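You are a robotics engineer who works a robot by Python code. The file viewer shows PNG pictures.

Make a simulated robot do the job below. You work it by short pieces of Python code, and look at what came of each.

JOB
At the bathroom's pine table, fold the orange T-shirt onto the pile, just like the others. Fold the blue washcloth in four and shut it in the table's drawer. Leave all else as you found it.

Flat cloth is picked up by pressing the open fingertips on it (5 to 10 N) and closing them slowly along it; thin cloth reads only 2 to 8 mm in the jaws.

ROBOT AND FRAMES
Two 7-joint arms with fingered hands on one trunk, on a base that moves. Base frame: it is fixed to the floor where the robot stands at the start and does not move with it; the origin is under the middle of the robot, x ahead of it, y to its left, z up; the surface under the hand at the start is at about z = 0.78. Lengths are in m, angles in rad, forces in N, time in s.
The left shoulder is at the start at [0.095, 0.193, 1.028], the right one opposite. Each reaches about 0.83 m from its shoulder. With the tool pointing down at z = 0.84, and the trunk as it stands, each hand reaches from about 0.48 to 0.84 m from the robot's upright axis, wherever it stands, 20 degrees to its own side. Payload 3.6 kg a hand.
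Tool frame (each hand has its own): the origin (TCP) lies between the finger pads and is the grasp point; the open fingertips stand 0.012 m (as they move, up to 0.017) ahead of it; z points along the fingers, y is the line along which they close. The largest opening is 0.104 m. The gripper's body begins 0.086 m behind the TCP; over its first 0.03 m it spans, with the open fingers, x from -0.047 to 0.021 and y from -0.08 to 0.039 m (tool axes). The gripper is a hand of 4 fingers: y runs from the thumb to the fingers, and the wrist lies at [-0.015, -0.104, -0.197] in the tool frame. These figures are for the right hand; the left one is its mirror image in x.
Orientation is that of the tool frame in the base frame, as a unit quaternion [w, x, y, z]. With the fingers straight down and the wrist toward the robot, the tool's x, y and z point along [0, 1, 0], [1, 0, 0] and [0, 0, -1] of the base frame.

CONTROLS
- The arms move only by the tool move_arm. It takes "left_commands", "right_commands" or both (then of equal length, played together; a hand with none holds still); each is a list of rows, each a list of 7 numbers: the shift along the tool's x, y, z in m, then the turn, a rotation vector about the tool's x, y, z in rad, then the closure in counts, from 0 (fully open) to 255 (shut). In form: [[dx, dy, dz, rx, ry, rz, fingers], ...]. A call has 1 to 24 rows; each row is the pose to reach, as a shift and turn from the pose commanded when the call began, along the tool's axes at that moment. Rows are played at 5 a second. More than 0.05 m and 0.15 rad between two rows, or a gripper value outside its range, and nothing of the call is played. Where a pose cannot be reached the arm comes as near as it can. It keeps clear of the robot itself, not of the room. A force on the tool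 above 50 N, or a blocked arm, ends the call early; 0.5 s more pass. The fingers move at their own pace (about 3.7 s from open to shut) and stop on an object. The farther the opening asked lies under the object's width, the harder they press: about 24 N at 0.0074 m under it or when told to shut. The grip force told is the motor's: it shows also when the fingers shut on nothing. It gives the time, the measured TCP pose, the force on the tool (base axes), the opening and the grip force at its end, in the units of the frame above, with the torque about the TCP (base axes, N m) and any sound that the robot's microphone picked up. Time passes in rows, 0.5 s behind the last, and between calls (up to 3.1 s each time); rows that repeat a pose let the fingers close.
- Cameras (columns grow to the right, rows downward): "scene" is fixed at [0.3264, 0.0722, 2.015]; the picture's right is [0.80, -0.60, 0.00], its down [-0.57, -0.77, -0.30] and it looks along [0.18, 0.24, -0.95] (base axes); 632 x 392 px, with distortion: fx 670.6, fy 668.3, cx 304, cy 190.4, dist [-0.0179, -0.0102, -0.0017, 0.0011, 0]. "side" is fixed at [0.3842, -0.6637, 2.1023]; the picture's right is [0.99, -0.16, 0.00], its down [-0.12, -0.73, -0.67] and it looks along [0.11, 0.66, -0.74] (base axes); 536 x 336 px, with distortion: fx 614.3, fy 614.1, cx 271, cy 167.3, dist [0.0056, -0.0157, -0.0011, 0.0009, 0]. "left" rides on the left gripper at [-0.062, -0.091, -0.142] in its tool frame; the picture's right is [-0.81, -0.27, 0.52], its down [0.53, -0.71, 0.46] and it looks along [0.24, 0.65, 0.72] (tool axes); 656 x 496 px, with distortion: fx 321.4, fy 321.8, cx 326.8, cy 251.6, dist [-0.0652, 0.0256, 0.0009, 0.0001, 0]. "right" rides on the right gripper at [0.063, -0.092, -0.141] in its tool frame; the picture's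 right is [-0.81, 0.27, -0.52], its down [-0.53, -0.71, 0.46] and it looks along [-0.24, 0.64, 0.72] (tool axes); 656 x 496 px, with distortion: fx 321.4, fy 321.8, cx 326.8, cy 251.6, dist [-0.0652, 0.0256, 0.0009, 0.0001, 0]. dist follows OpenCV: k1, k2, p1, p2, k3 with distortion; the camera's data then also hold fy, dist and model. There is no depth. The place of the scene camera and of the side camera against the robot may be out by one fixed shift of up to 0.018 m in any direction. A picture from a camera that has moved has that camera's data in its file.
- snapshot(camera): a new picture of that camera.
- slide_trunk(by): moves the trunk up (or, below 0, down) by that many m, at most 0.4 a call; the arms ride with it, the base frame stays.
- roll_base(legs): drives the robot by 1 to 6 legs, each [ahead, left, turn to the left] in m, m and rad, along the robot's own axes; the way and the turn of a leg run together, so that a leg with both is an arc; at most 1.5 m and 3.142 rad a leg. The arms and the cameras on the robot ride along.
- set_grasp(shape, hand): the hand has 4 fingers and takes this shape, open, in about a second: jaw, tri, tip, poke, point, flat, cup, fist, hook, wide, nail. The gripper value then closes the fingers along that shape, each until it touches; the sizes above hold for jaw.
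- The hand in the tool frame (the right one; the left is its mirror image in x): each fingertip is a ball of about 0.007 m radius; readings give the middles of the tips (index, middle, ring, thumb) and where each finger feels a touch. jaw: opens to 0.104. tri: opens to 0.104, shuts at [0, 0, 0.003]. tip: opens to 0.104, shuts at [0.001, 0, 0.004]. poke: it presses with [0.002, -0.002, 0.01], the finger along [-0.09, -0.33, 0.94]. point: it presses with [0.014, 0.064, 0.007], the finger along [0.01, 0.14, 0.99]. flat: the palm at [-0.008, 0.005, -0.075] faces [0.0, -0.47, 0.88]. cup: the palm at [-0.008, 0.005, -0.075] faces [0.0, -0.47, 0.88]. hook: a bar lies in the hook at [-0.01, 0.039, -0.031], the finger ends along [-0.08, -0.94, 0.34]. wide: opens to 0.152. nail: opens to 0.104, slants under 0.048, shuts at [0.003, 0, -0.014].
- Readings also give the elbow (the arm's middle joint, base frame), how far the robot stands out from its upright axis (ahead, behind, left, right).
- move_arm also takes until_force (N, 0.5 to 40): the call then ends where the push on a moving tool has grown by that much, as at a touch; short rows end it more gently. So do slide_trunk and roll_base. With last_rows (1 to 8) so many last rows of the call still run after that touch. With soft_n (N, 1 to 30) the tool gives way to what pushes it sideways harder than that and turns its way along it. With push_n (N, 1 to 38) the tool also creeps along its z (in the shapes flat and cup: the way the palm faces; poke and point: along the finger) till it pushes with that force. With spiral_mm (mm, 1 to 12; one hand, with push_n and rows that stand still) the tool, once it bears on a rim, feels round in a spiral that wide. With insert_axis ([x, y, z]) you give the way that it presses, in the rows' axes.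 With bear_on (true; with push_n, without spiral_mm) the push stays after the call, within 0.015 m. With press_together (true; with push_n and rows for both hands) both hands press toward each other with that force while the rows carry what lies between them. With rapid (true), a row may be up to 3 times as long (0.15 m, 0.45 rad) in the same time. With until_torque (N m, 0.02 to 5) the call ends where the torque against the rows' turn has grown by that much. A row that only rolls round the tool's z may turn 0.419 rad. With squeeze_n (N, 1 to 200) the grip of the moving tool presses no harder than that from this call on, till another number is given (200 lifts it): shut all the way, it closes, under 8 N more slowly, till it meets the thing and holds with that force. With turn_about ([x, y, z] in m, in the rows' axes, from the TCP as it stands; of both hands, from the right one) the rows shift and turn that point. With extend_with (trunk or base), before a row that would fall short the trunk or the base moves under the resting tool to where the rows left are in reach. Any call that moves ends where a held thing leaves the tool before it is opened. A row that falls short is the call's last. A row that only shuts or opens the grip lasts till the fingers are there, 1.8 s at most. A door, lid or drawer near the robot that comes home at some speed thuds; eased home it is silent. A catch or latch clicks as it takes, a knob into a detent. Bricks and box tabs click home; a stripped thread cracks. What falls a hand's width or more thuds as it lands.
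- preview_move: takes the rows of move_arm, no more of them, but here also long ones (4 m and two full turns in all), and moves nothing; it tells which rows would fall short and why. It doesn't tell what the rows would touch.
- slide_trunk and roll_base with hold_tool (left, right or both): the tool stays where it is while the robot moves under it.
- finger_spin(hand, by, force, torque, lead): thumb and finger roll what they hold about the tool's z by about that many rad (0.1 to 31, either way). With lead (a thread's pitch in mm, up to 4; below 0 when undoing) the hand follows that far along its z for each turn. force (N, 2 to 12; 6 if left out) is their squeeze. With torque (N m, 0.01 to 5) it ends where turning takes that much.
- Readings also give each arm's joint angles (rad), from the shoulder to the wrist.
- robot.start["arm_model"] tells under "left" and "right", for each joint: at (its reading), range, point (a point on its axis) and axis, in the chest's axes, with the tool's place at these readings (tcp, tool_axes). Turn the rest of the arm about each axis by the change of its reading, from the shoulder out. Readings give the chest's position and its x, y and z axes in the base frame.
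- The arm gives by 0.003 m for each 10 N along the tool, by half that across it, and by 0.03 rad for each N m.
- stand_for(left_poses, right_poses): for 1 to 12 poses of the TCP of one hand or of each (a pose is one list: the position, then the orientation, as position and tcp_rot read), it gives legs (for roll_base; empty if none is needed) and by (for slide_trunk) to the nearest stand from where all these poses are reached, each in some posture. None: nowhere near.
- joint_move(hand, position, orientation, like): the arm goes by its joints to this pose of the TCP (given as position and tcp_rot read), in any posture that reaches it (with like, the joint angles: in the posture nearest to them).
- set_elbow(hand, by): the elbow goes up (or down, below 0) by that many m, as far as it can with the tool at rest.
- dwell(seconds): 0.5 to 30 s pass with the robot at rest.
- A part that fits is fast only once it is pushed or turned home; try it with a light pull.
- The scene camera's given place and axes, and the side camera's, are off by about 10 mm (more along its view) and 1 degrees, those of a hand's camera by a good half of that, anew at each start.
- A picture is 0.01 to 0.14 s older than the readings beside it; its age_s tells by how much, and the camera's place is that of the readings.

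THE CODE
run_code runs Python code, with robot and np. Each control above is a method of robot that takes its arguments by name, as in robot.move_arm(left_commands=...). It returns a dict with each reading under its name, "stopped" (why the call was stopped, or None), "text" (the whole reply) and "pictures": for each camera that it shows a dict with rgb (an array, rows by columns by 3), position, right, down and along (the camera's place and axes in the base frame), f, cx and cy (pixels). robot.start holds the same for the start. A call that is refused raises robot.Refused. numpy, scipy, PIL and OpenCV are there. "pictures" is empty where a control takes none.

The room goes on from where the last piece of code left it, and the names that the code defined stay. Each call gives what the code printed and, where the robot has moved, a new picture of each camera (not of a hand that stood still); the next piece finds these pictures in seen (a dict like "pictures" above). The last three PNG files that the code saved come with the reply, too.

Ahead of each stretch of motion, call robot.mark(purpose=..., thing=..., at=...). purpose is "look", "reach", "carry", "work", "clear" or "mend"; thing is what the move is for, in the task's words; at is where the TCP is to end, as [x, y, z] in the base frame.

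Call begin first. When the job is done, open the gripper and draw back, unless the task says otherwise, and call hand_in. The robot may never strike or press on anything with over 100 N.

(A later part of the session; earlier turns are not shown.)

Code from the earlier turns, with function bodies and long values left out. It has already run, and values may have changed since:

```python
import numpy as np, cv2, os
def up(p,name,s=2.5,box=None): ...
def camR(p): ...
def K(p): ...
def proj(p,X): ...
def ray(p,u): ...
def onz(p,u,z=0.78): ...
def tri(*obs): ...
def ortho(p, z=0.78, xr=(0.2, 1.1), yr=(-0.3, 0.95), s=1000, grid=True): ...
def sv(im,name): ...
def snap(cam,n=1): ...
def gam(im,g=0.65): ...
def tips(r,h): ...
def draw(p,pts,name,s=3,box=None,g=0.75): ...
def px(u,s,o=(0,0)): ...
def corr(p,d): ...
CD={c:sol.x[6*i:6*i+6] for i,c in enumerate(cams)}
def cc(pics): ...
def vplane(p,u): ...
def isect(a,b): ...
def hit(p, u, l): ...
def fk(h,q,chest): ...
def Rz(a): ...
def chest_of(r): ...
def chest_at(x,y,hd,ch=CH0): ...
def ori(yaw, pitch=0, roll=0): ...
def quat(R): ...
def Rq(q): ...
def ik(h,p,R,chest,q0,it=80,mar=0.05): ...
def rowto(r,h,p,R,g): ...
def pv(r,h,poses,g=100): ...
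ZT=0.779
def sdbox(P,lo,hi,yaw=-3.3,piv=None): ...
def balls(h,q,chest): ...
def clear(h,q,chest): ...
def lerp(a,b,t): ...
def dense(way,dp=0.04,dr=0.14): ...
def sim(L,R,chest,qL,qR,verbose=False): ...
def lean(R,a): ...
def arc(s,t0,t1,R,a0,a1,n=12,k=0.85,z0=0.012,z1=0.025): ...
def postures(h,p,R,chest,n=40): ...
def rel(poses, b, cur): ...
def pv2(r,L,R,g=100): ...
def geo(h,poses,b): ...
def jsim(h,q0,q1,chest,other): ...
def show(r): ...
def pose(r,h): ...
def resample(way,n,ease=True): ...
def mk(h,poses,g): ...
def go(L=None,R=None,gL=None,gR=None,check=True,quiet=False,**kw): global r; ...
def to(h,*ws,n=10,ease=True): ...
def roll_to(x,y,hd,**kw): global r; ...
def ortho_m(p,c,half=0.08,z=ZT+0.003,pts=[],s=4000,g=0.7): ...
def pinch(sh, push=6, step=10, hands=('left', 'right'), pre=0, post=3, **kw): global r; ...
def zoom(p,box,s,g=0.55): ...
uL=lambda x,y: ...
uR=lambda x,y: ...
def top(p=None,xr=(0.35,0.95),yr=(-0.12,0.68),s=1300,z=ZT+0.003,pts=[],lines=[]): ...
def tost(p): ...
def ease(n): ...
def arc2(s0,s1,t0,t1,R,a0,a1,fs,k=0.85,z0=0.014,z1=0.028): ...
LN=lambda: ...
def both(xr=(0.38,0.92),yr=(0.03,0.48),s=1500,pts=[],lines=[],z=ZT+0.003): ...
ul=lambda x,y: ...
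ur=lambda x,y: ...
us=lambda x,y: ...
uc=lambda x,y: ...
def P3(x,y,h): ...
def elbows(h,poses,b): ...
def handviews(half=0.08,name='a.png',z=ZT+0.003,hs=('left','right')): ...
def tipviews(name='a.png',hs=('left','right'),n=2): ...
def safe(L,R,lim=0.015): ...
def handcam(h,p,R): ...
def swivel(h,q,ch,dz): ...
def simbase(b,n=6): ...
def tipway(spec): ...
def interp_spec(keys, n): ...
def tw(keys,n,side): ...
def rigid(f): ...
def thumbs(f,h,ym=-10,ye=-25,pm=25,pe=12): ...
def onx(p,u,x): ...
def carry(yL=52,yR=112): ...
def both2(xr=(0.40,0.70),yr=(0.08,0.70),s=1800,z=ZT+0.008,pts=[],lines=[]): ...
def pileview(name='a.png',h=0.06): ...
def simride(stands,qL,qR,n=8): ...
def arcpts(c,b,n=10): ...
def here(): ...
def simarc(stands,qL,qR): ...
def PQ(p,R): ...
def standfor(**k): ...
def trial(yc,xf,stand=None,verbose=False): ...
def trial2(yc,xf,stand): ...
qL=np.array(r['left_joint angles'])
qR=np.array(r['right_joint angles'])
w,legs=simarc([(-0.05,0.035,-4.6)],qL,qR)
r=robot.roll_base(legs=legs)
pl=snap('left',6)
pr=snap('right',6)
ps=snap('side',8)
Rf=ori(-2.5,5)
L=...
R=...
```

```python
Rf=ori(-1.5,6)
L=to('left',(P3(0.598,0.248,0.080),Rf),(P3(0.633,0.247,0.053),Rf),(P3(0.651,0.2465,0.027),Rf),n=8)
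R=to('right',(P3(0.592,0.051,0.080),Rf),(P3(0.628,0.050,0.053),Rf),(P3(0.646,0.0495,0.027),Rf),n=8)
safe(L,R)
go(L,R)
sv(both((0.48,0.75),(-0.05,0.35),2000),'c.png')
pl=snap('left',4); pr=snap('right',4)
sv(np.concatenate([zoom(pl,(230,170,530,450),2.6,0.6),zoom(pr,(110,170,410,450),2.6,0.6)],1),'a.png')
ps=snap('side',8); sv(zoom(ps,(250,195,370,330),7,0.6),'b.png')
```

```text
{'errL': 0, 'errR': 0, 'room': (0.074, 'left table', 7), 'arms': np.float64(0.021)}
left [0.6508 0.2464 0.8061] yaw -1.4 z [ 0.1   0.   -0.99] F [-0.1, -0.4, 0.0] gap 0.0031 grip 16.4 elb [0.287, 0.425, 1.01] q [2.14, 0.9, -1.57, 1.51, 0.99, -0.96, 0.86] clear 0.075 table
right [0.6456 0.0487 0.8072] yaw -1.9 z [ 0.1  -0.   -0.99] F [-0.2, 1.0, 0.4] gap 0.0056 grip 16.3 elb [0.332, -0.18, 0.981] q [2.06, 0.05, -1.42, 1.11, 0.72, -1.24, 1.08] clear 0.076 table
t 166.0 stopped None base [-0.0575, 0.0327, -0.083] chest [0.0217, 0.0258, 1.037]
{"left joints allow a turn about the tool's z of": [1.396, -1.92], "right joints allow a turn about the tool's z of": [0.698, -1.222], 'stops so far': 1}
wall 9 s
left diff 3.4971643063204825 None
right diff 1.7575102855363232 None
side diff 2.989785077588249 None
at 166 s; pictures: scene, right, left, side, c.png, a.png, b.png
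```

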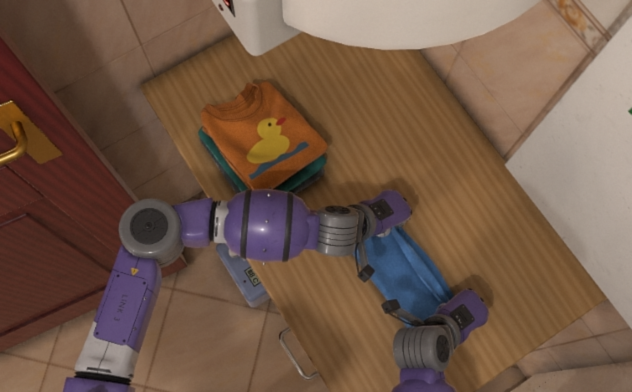

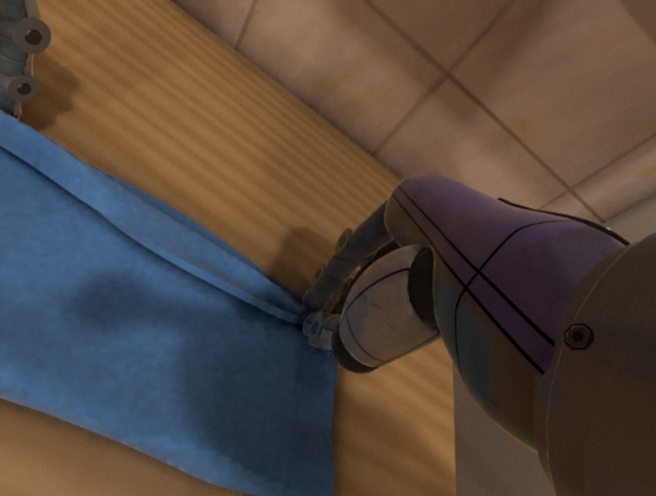

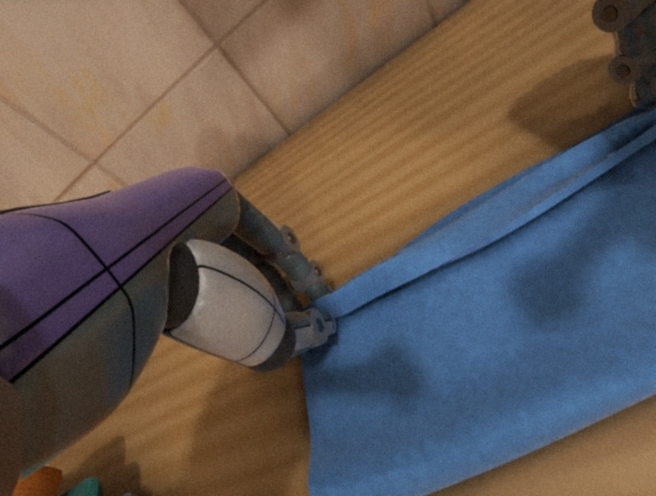

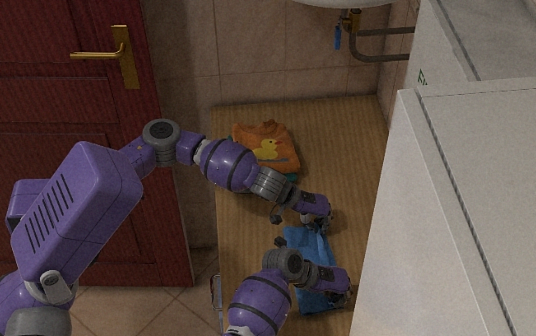

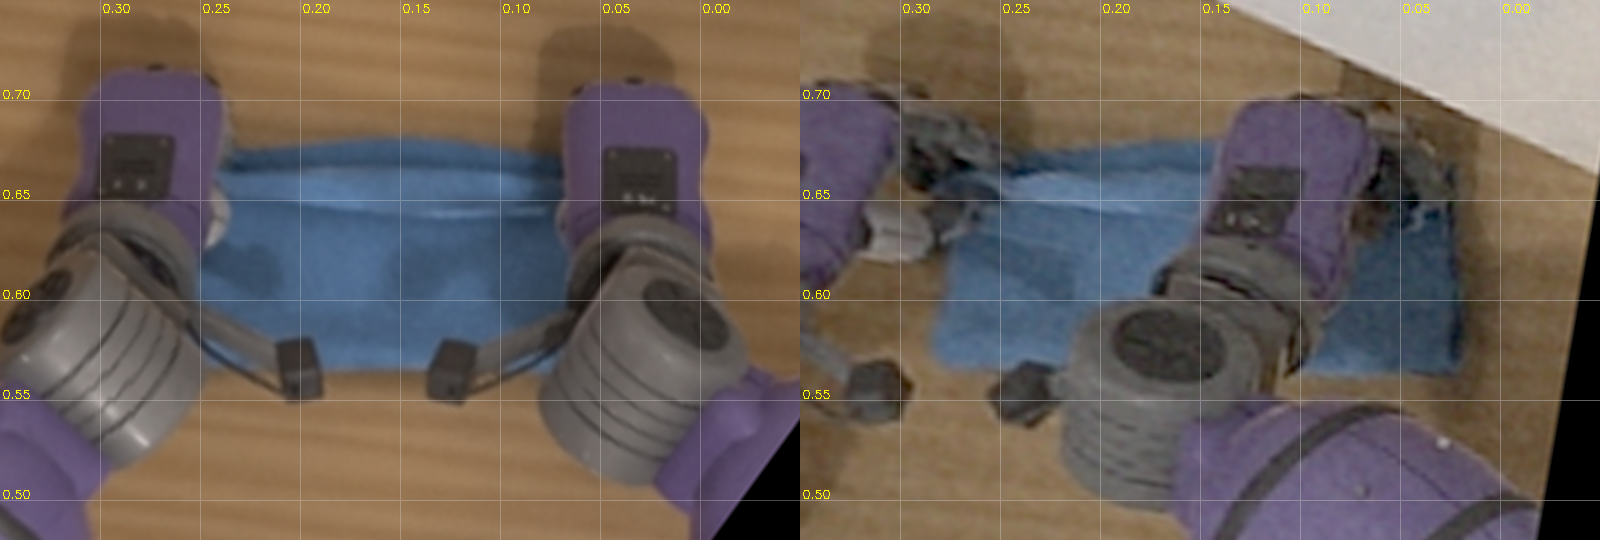

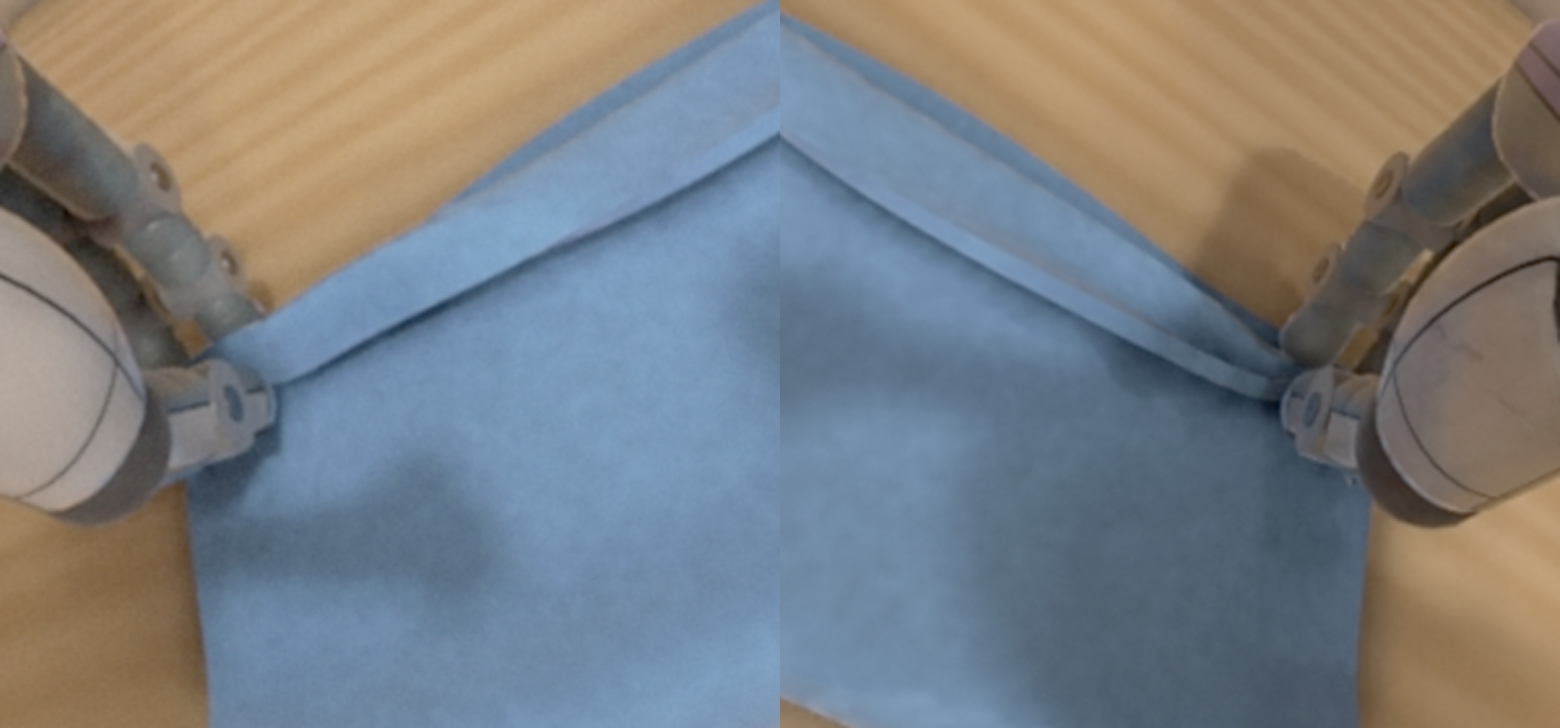

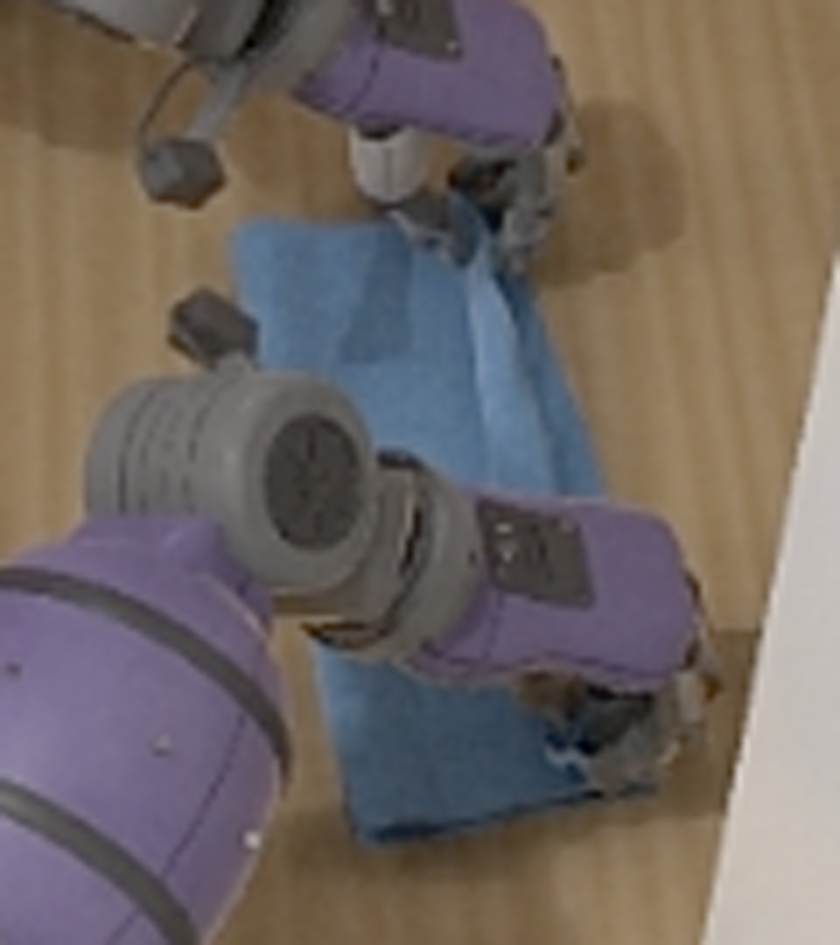

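```python
tl=r['left_position']+Rq(r['left_tcp_rot'])@[0,-0.0075,0.003]; tr=r['right_position']+Rq(r['right_tcp_rot'])@[0,-0.0075,0.003]; print(tl,tr)
def rel_keys(t,xe):
    return [(0,t[0],t[1],t[2]-ZT,-1.5,6,0,255),(2,t[0]-0.009,t[1],0.040,-1.5,6,0,255),(3,t[0]-0.016,t[1],0.037,-1.5,7,0,255),(5,t[0]-0.015,t[1],0.0205,-1.5,10,0,255),
            (6,t[0]-0.015,t[1],0.020,-1.5,12,0,232),(10,t[0]-0.013,t[1],0.0185,-1.5,20,0,175),(16,xe,t[1],0.0175,-1.5,26,0,170),(19,xe+0.002,t[1],0.055,-1.5,22,0,160)]
L,gL=tw(rel_keys(tl,0.682),19,-1); R,gR=tw(rel_keys(tr,0.677),19,-1)
gL=[int(round(g)) for g in gL]; gR=[int(round(g)) for g in gR]
safe(L,R)
robot.mark(purpose='work',thing='blue washcloth: lay the edge down and smooth it',at=list(R[-1][0]))
go(L,R,gL,gR)
sv(both((0.48,0.75),(-0.05,0.35),2000),'c.png')
```

```text
[0.6437 0.2466 0.8023] [0.6384 0.0489 0.8035]
{'errL': 0, 'errR': 0, 'room': (0.063, 'right table', 15), 'arms': np.float64(0.022)}
left [0.7072 0.2464 0.8459] yaw -1.4 z [ 0.38 -0.02 -0.93] F [0.0, -0.5, -0.3] gap 0.038 grip 0.1 elb [0.291, 0.42, 1.005] q [2.12, 0.88, -1.54, 1.46, 0.71, -0.77, 1.01] clear 0.103 table
right [0.7029 0.0485 0.8465] yaw -1.0 z [ 0.38 -0.01 -0.92] F [0.0, 1.1, -0.3] gap 0.0388 grip 0.1 elb [0.333, -0.173, 0.985] q [2.07, 0.03, -1.45, 1.04, 0.47, -1.06, 1.18] clear 0.103 table
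t 170.3 stopped None base [-0.0575, 0.0327, -0.083] chest [0.022, 0.0258, 1.0364]
{"left joints allow a turn about the tool's z of": [0.349, -1.92], "right joints allow a turn about the tool's z of": [0.698, -0.698], 'stops so far': 1}
wall 20 s
at 170 s; pictures: scene, right, left, side, c.png
```

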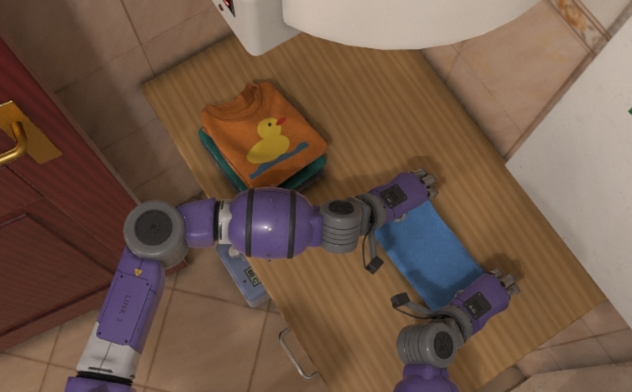

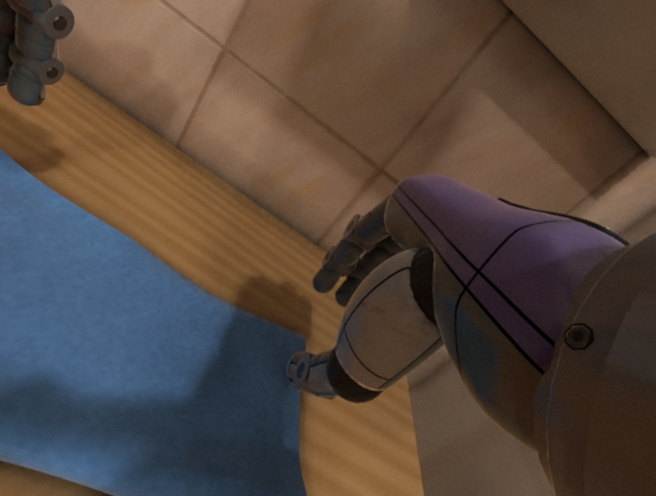

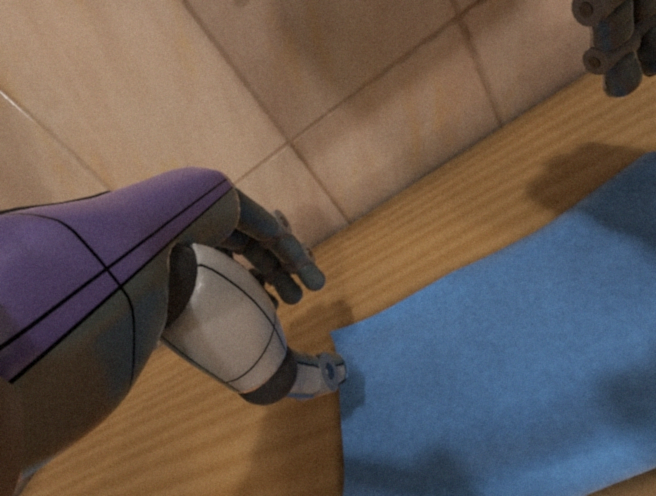

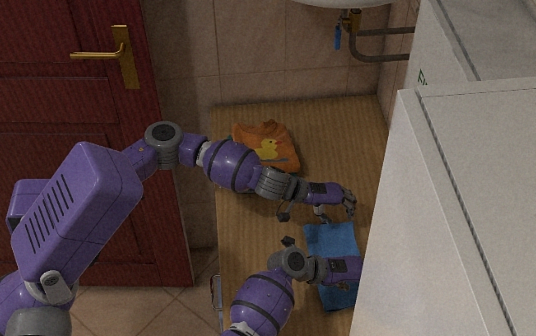

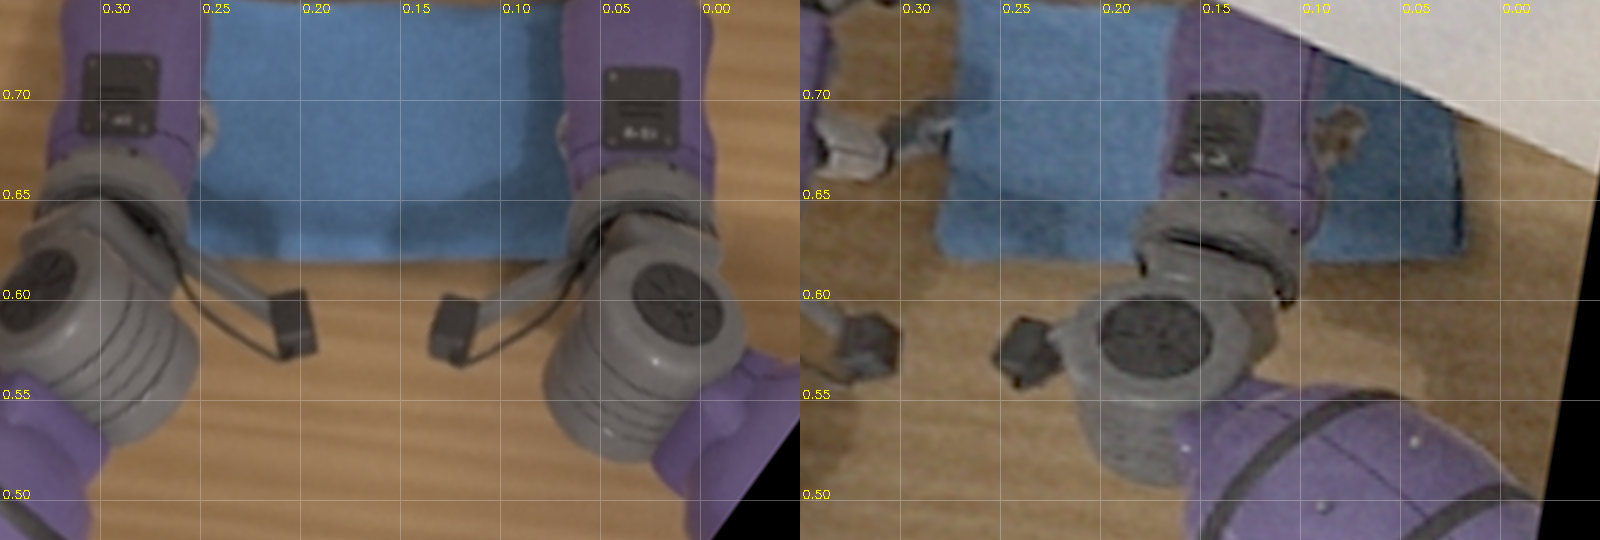

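```python
sv(both2((0.58,0.80),(-0.05,0.35),2600,z=ZT+0.007),'c.png')
handviews(0.1,z=ZT+0.007)
pl=snap('left',6); pr=snap('right',6)
sv(np.concatenate([zoom(pl,(270,280,486,496),3.6,0.55),zoom(pr,(170,280,386,496),3.6,0.55)],1),'b.png')
```

```text
left diff 4.874430402570154 None
right diff 1.6005226773537897 None
at 170 s; pictures: c.png, a.png, b.png
```

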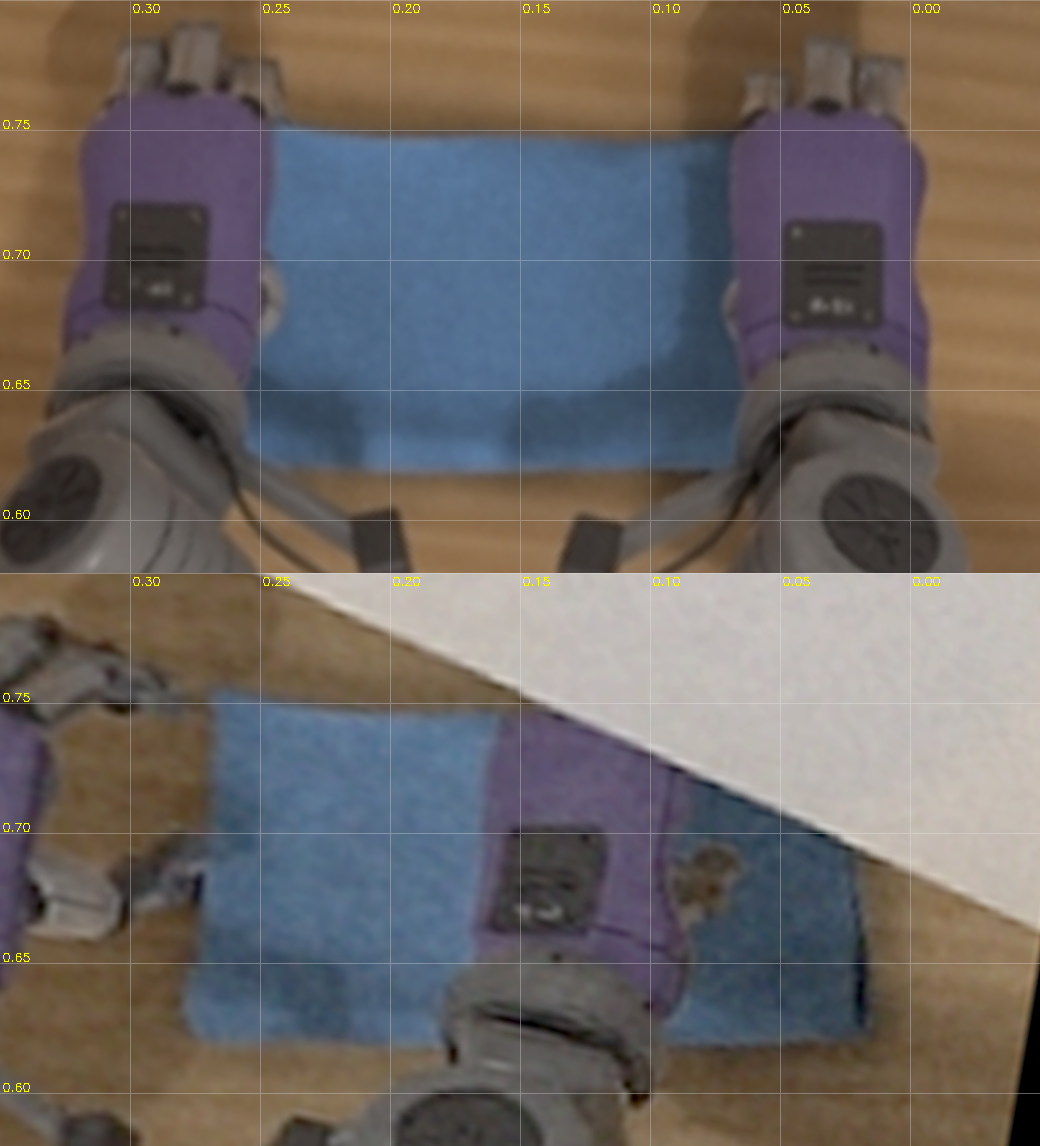

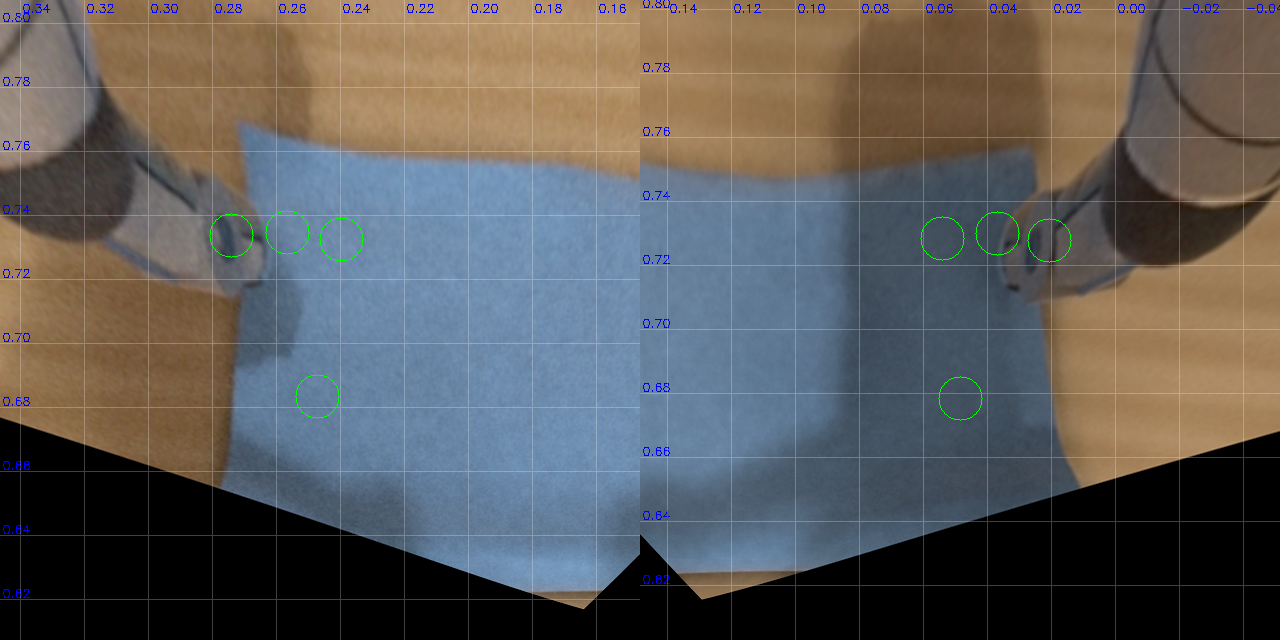

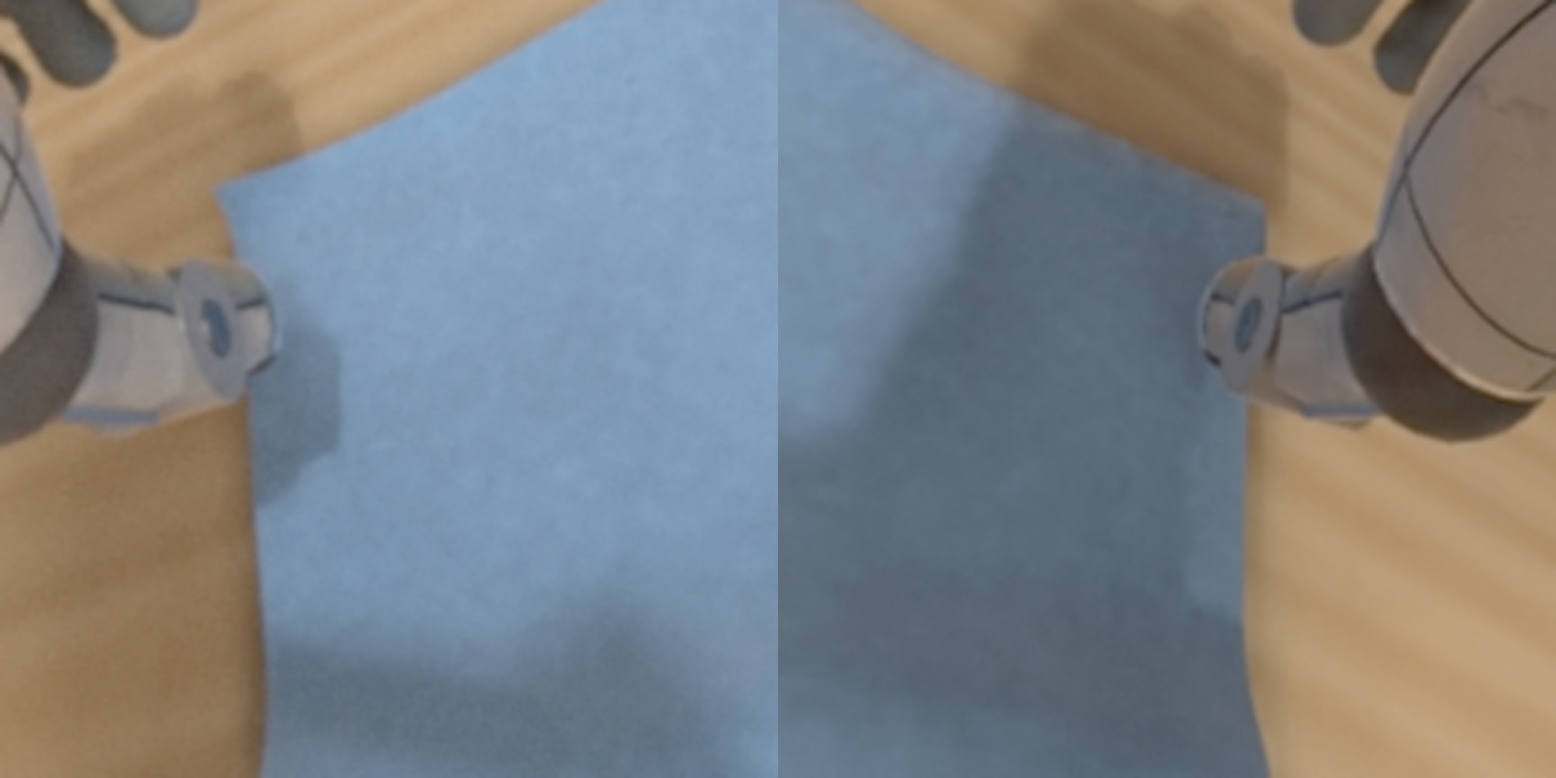

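```python
def enh(p,xr,yr,s,z,cam):
    im=ortho(corr(p,CD[cam]),z,xr,yr,s); return im
def stretch(rgb,sig=3):
    g=rgb[...,2].astype(np.float32); m=(rgb[...,2].astype(int)>rgb[...,0].astype(int)+12)
    g=cv2.GaussianBlur(g,(0,0),sig); lo,hi=np.percentile(g[m],[35,99.5]); o=np.clip((g-lo)/(hi-lo),0,1)*255
    return np.repeat(o[...,None],3,2).astype(np.uint8)
pl=snap('left',16); pr=snap('right',12); psc=snap('scene',12)
A=stretch(pl['rgb'],1.2)[130:,300:]; B=stretch(pr['rgb'],1.2)[130:,:356]
sv(cv2.resize(np.concatenate([A,B],1),None,fx=2.2,fy=2.2),'a.png')
C=stretch(psc['rgb'],0.6)[180:330,350:520]; sv(cv2.resize(C,None,fx=6,fy=6,interpolation=cv2.INTER_CUBIC),'b.png')
ps=snap('side',16); sv(zoom(ps,(295,215,370,320),10,0.6),'c.png')
```

```text
left diff 8.840556771243115 None
right diff 1.5356848691974823 None
scene diff 0.8408585744424352 None
side diff 3.0051787194977493 None
at 170 s; pictures: a.png, b.png, c.png
```

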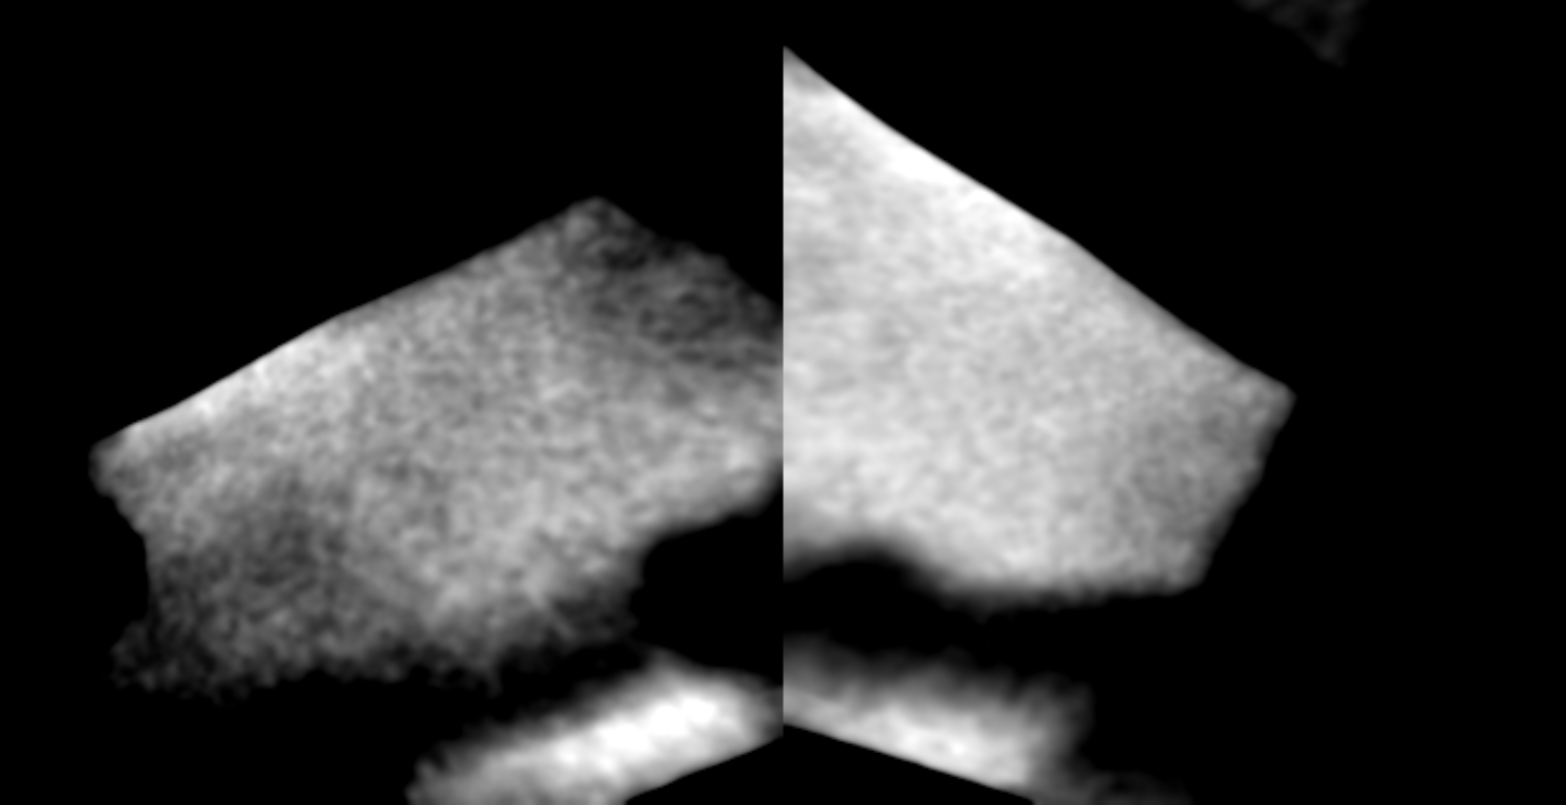

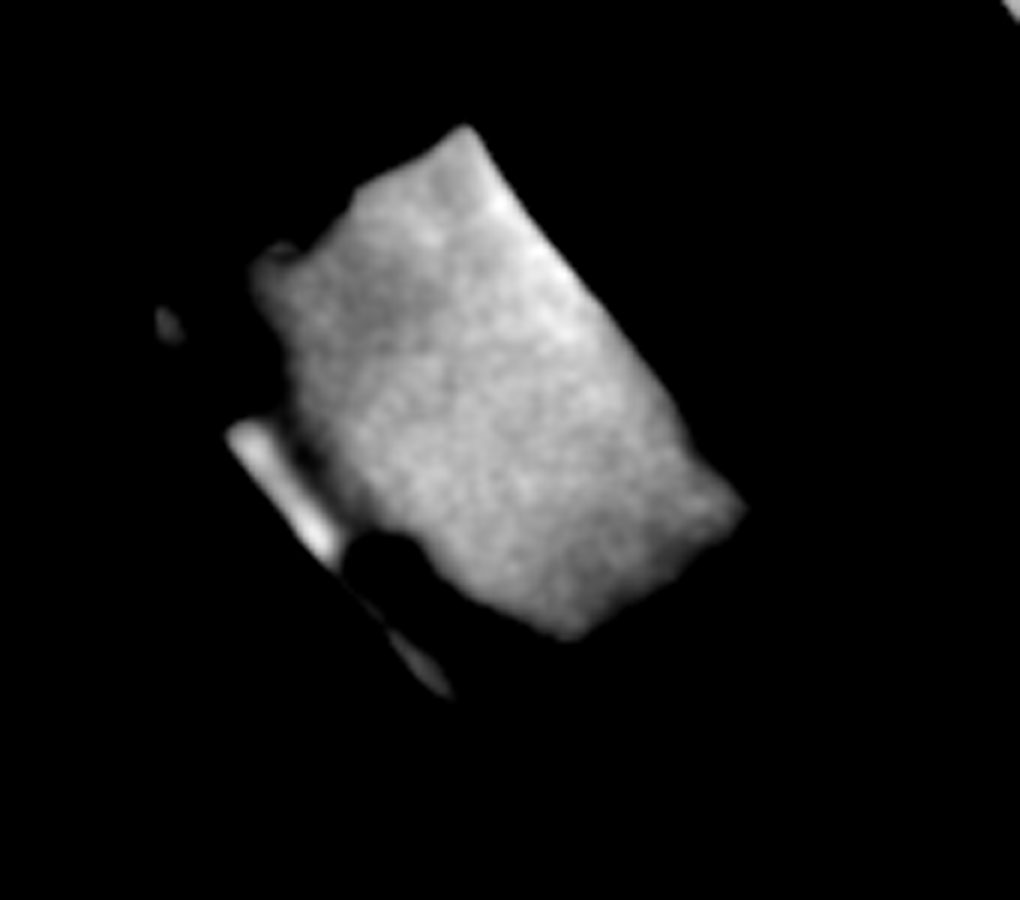

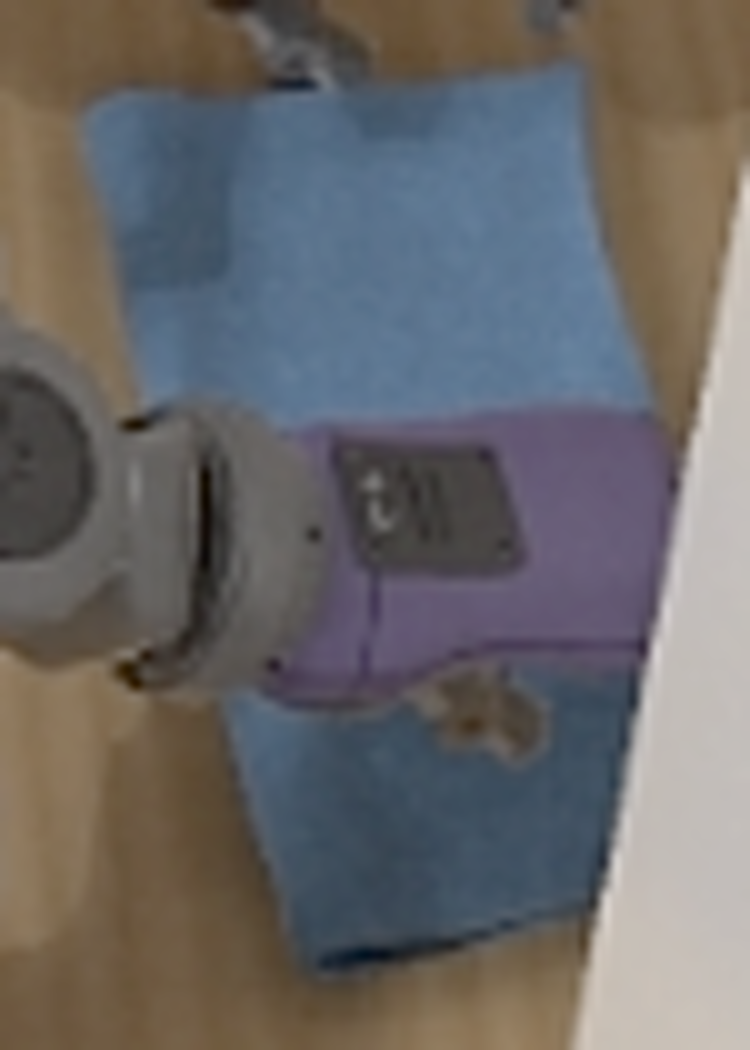

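```python
tl=tips(r,'left')[3]; tr=tips(r,'right')[3]; print(tl,tr)
def k2(t,x0,y0):
    return [(0,t[0],t[1],t[2]-ZT,-1.3,22,0,160),(3,x0,y0,0.028,-1.3,28,0,172),(5,x0,y0,0.0152,-1.3,28,0,180),(6,x0-0.004,y0,0.015,-1.3,28,0,180),(13,x0-0.092,y0,0.015,-1.3,8,0,180),(14,x0-0.096,y0,0.015,-1.3,5,0,180)]
L,gL=tw(k2(tl,0.720,0.243),14,-1); R,gR=tw(k2(tr,0.716,0.053),14,-1)
gL=[int(round(g)) for g in gL]; gR=[int(round(g)) for g in gR]
safe(L,R)
robot.mark(purpose='mend',thing='blue washcloth: slide it back within reach',at=list(R[-1][0]))
go(L,R,gL,gR)
print(tips(r,'left').round(4),tips(r,'right').round(4))
sv(both((0.48,0.75),(-0.05,0.35),2000),'c.png'); handviews(0.07,z=ZT+0.008)
```

```text
[0.6833 0.2472 0.8323] [0.6784 0.0484 0.833 ]
{'errL': 0, 'errR': 0, 'room': (0.058, 'left table', 4), 'arms': np.float64(0.014)}
left [0.6456 0.2424 0.8004] yaw -1.2 z [ 0.08  0.   -1.  ] F [0.4, 0.0, 1.1] gap 0.0304 grip 0.1 elb [0.288, 0.424, 1.012] q [2.15, 0.9, -1.61, 1.52, 1.0, -0.96, 0.88] clear 0.069 table
right [0.6414 0.0531 0.7996] yaw -1.7 z [ 0.09 -0.   -1.  ] F [0.7, -0.1, 1.3] gap 0.0329 grip 0.0 elb [0.331, -0.178, 0.978] q [2.04, 0.04, -1.42, 1.1, 0.72, -1.23, 1.08] clear 0.069 table
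t 173.7 stopped None base [-0.0575, 0.0327, -0.083] chest [0.0215, 0.0258, 1.0378]
{"left joints allow a turn about the tool's z of": [1.396, -1.92], "right joints allow a turn about the tool's z of": [0.698, -1.222], 'stops so far': 1}
wall 17 s
[[0.6672 0.2355 0.7988]
 [0.668  0.2536 0.7989]
 [0.6687 0.2695 0.8008]
 [0.6221 0.2429 0.7958]] [[0.6632 0.0587 0.7975]
 [0.6648 0.0417 0.7981]
 [0.6635 0.0239 0.8021]
 [0.6169 0.0543 0.7947]]
at 174 s; pictures: scene, right, left, side, c.png, a.png
```

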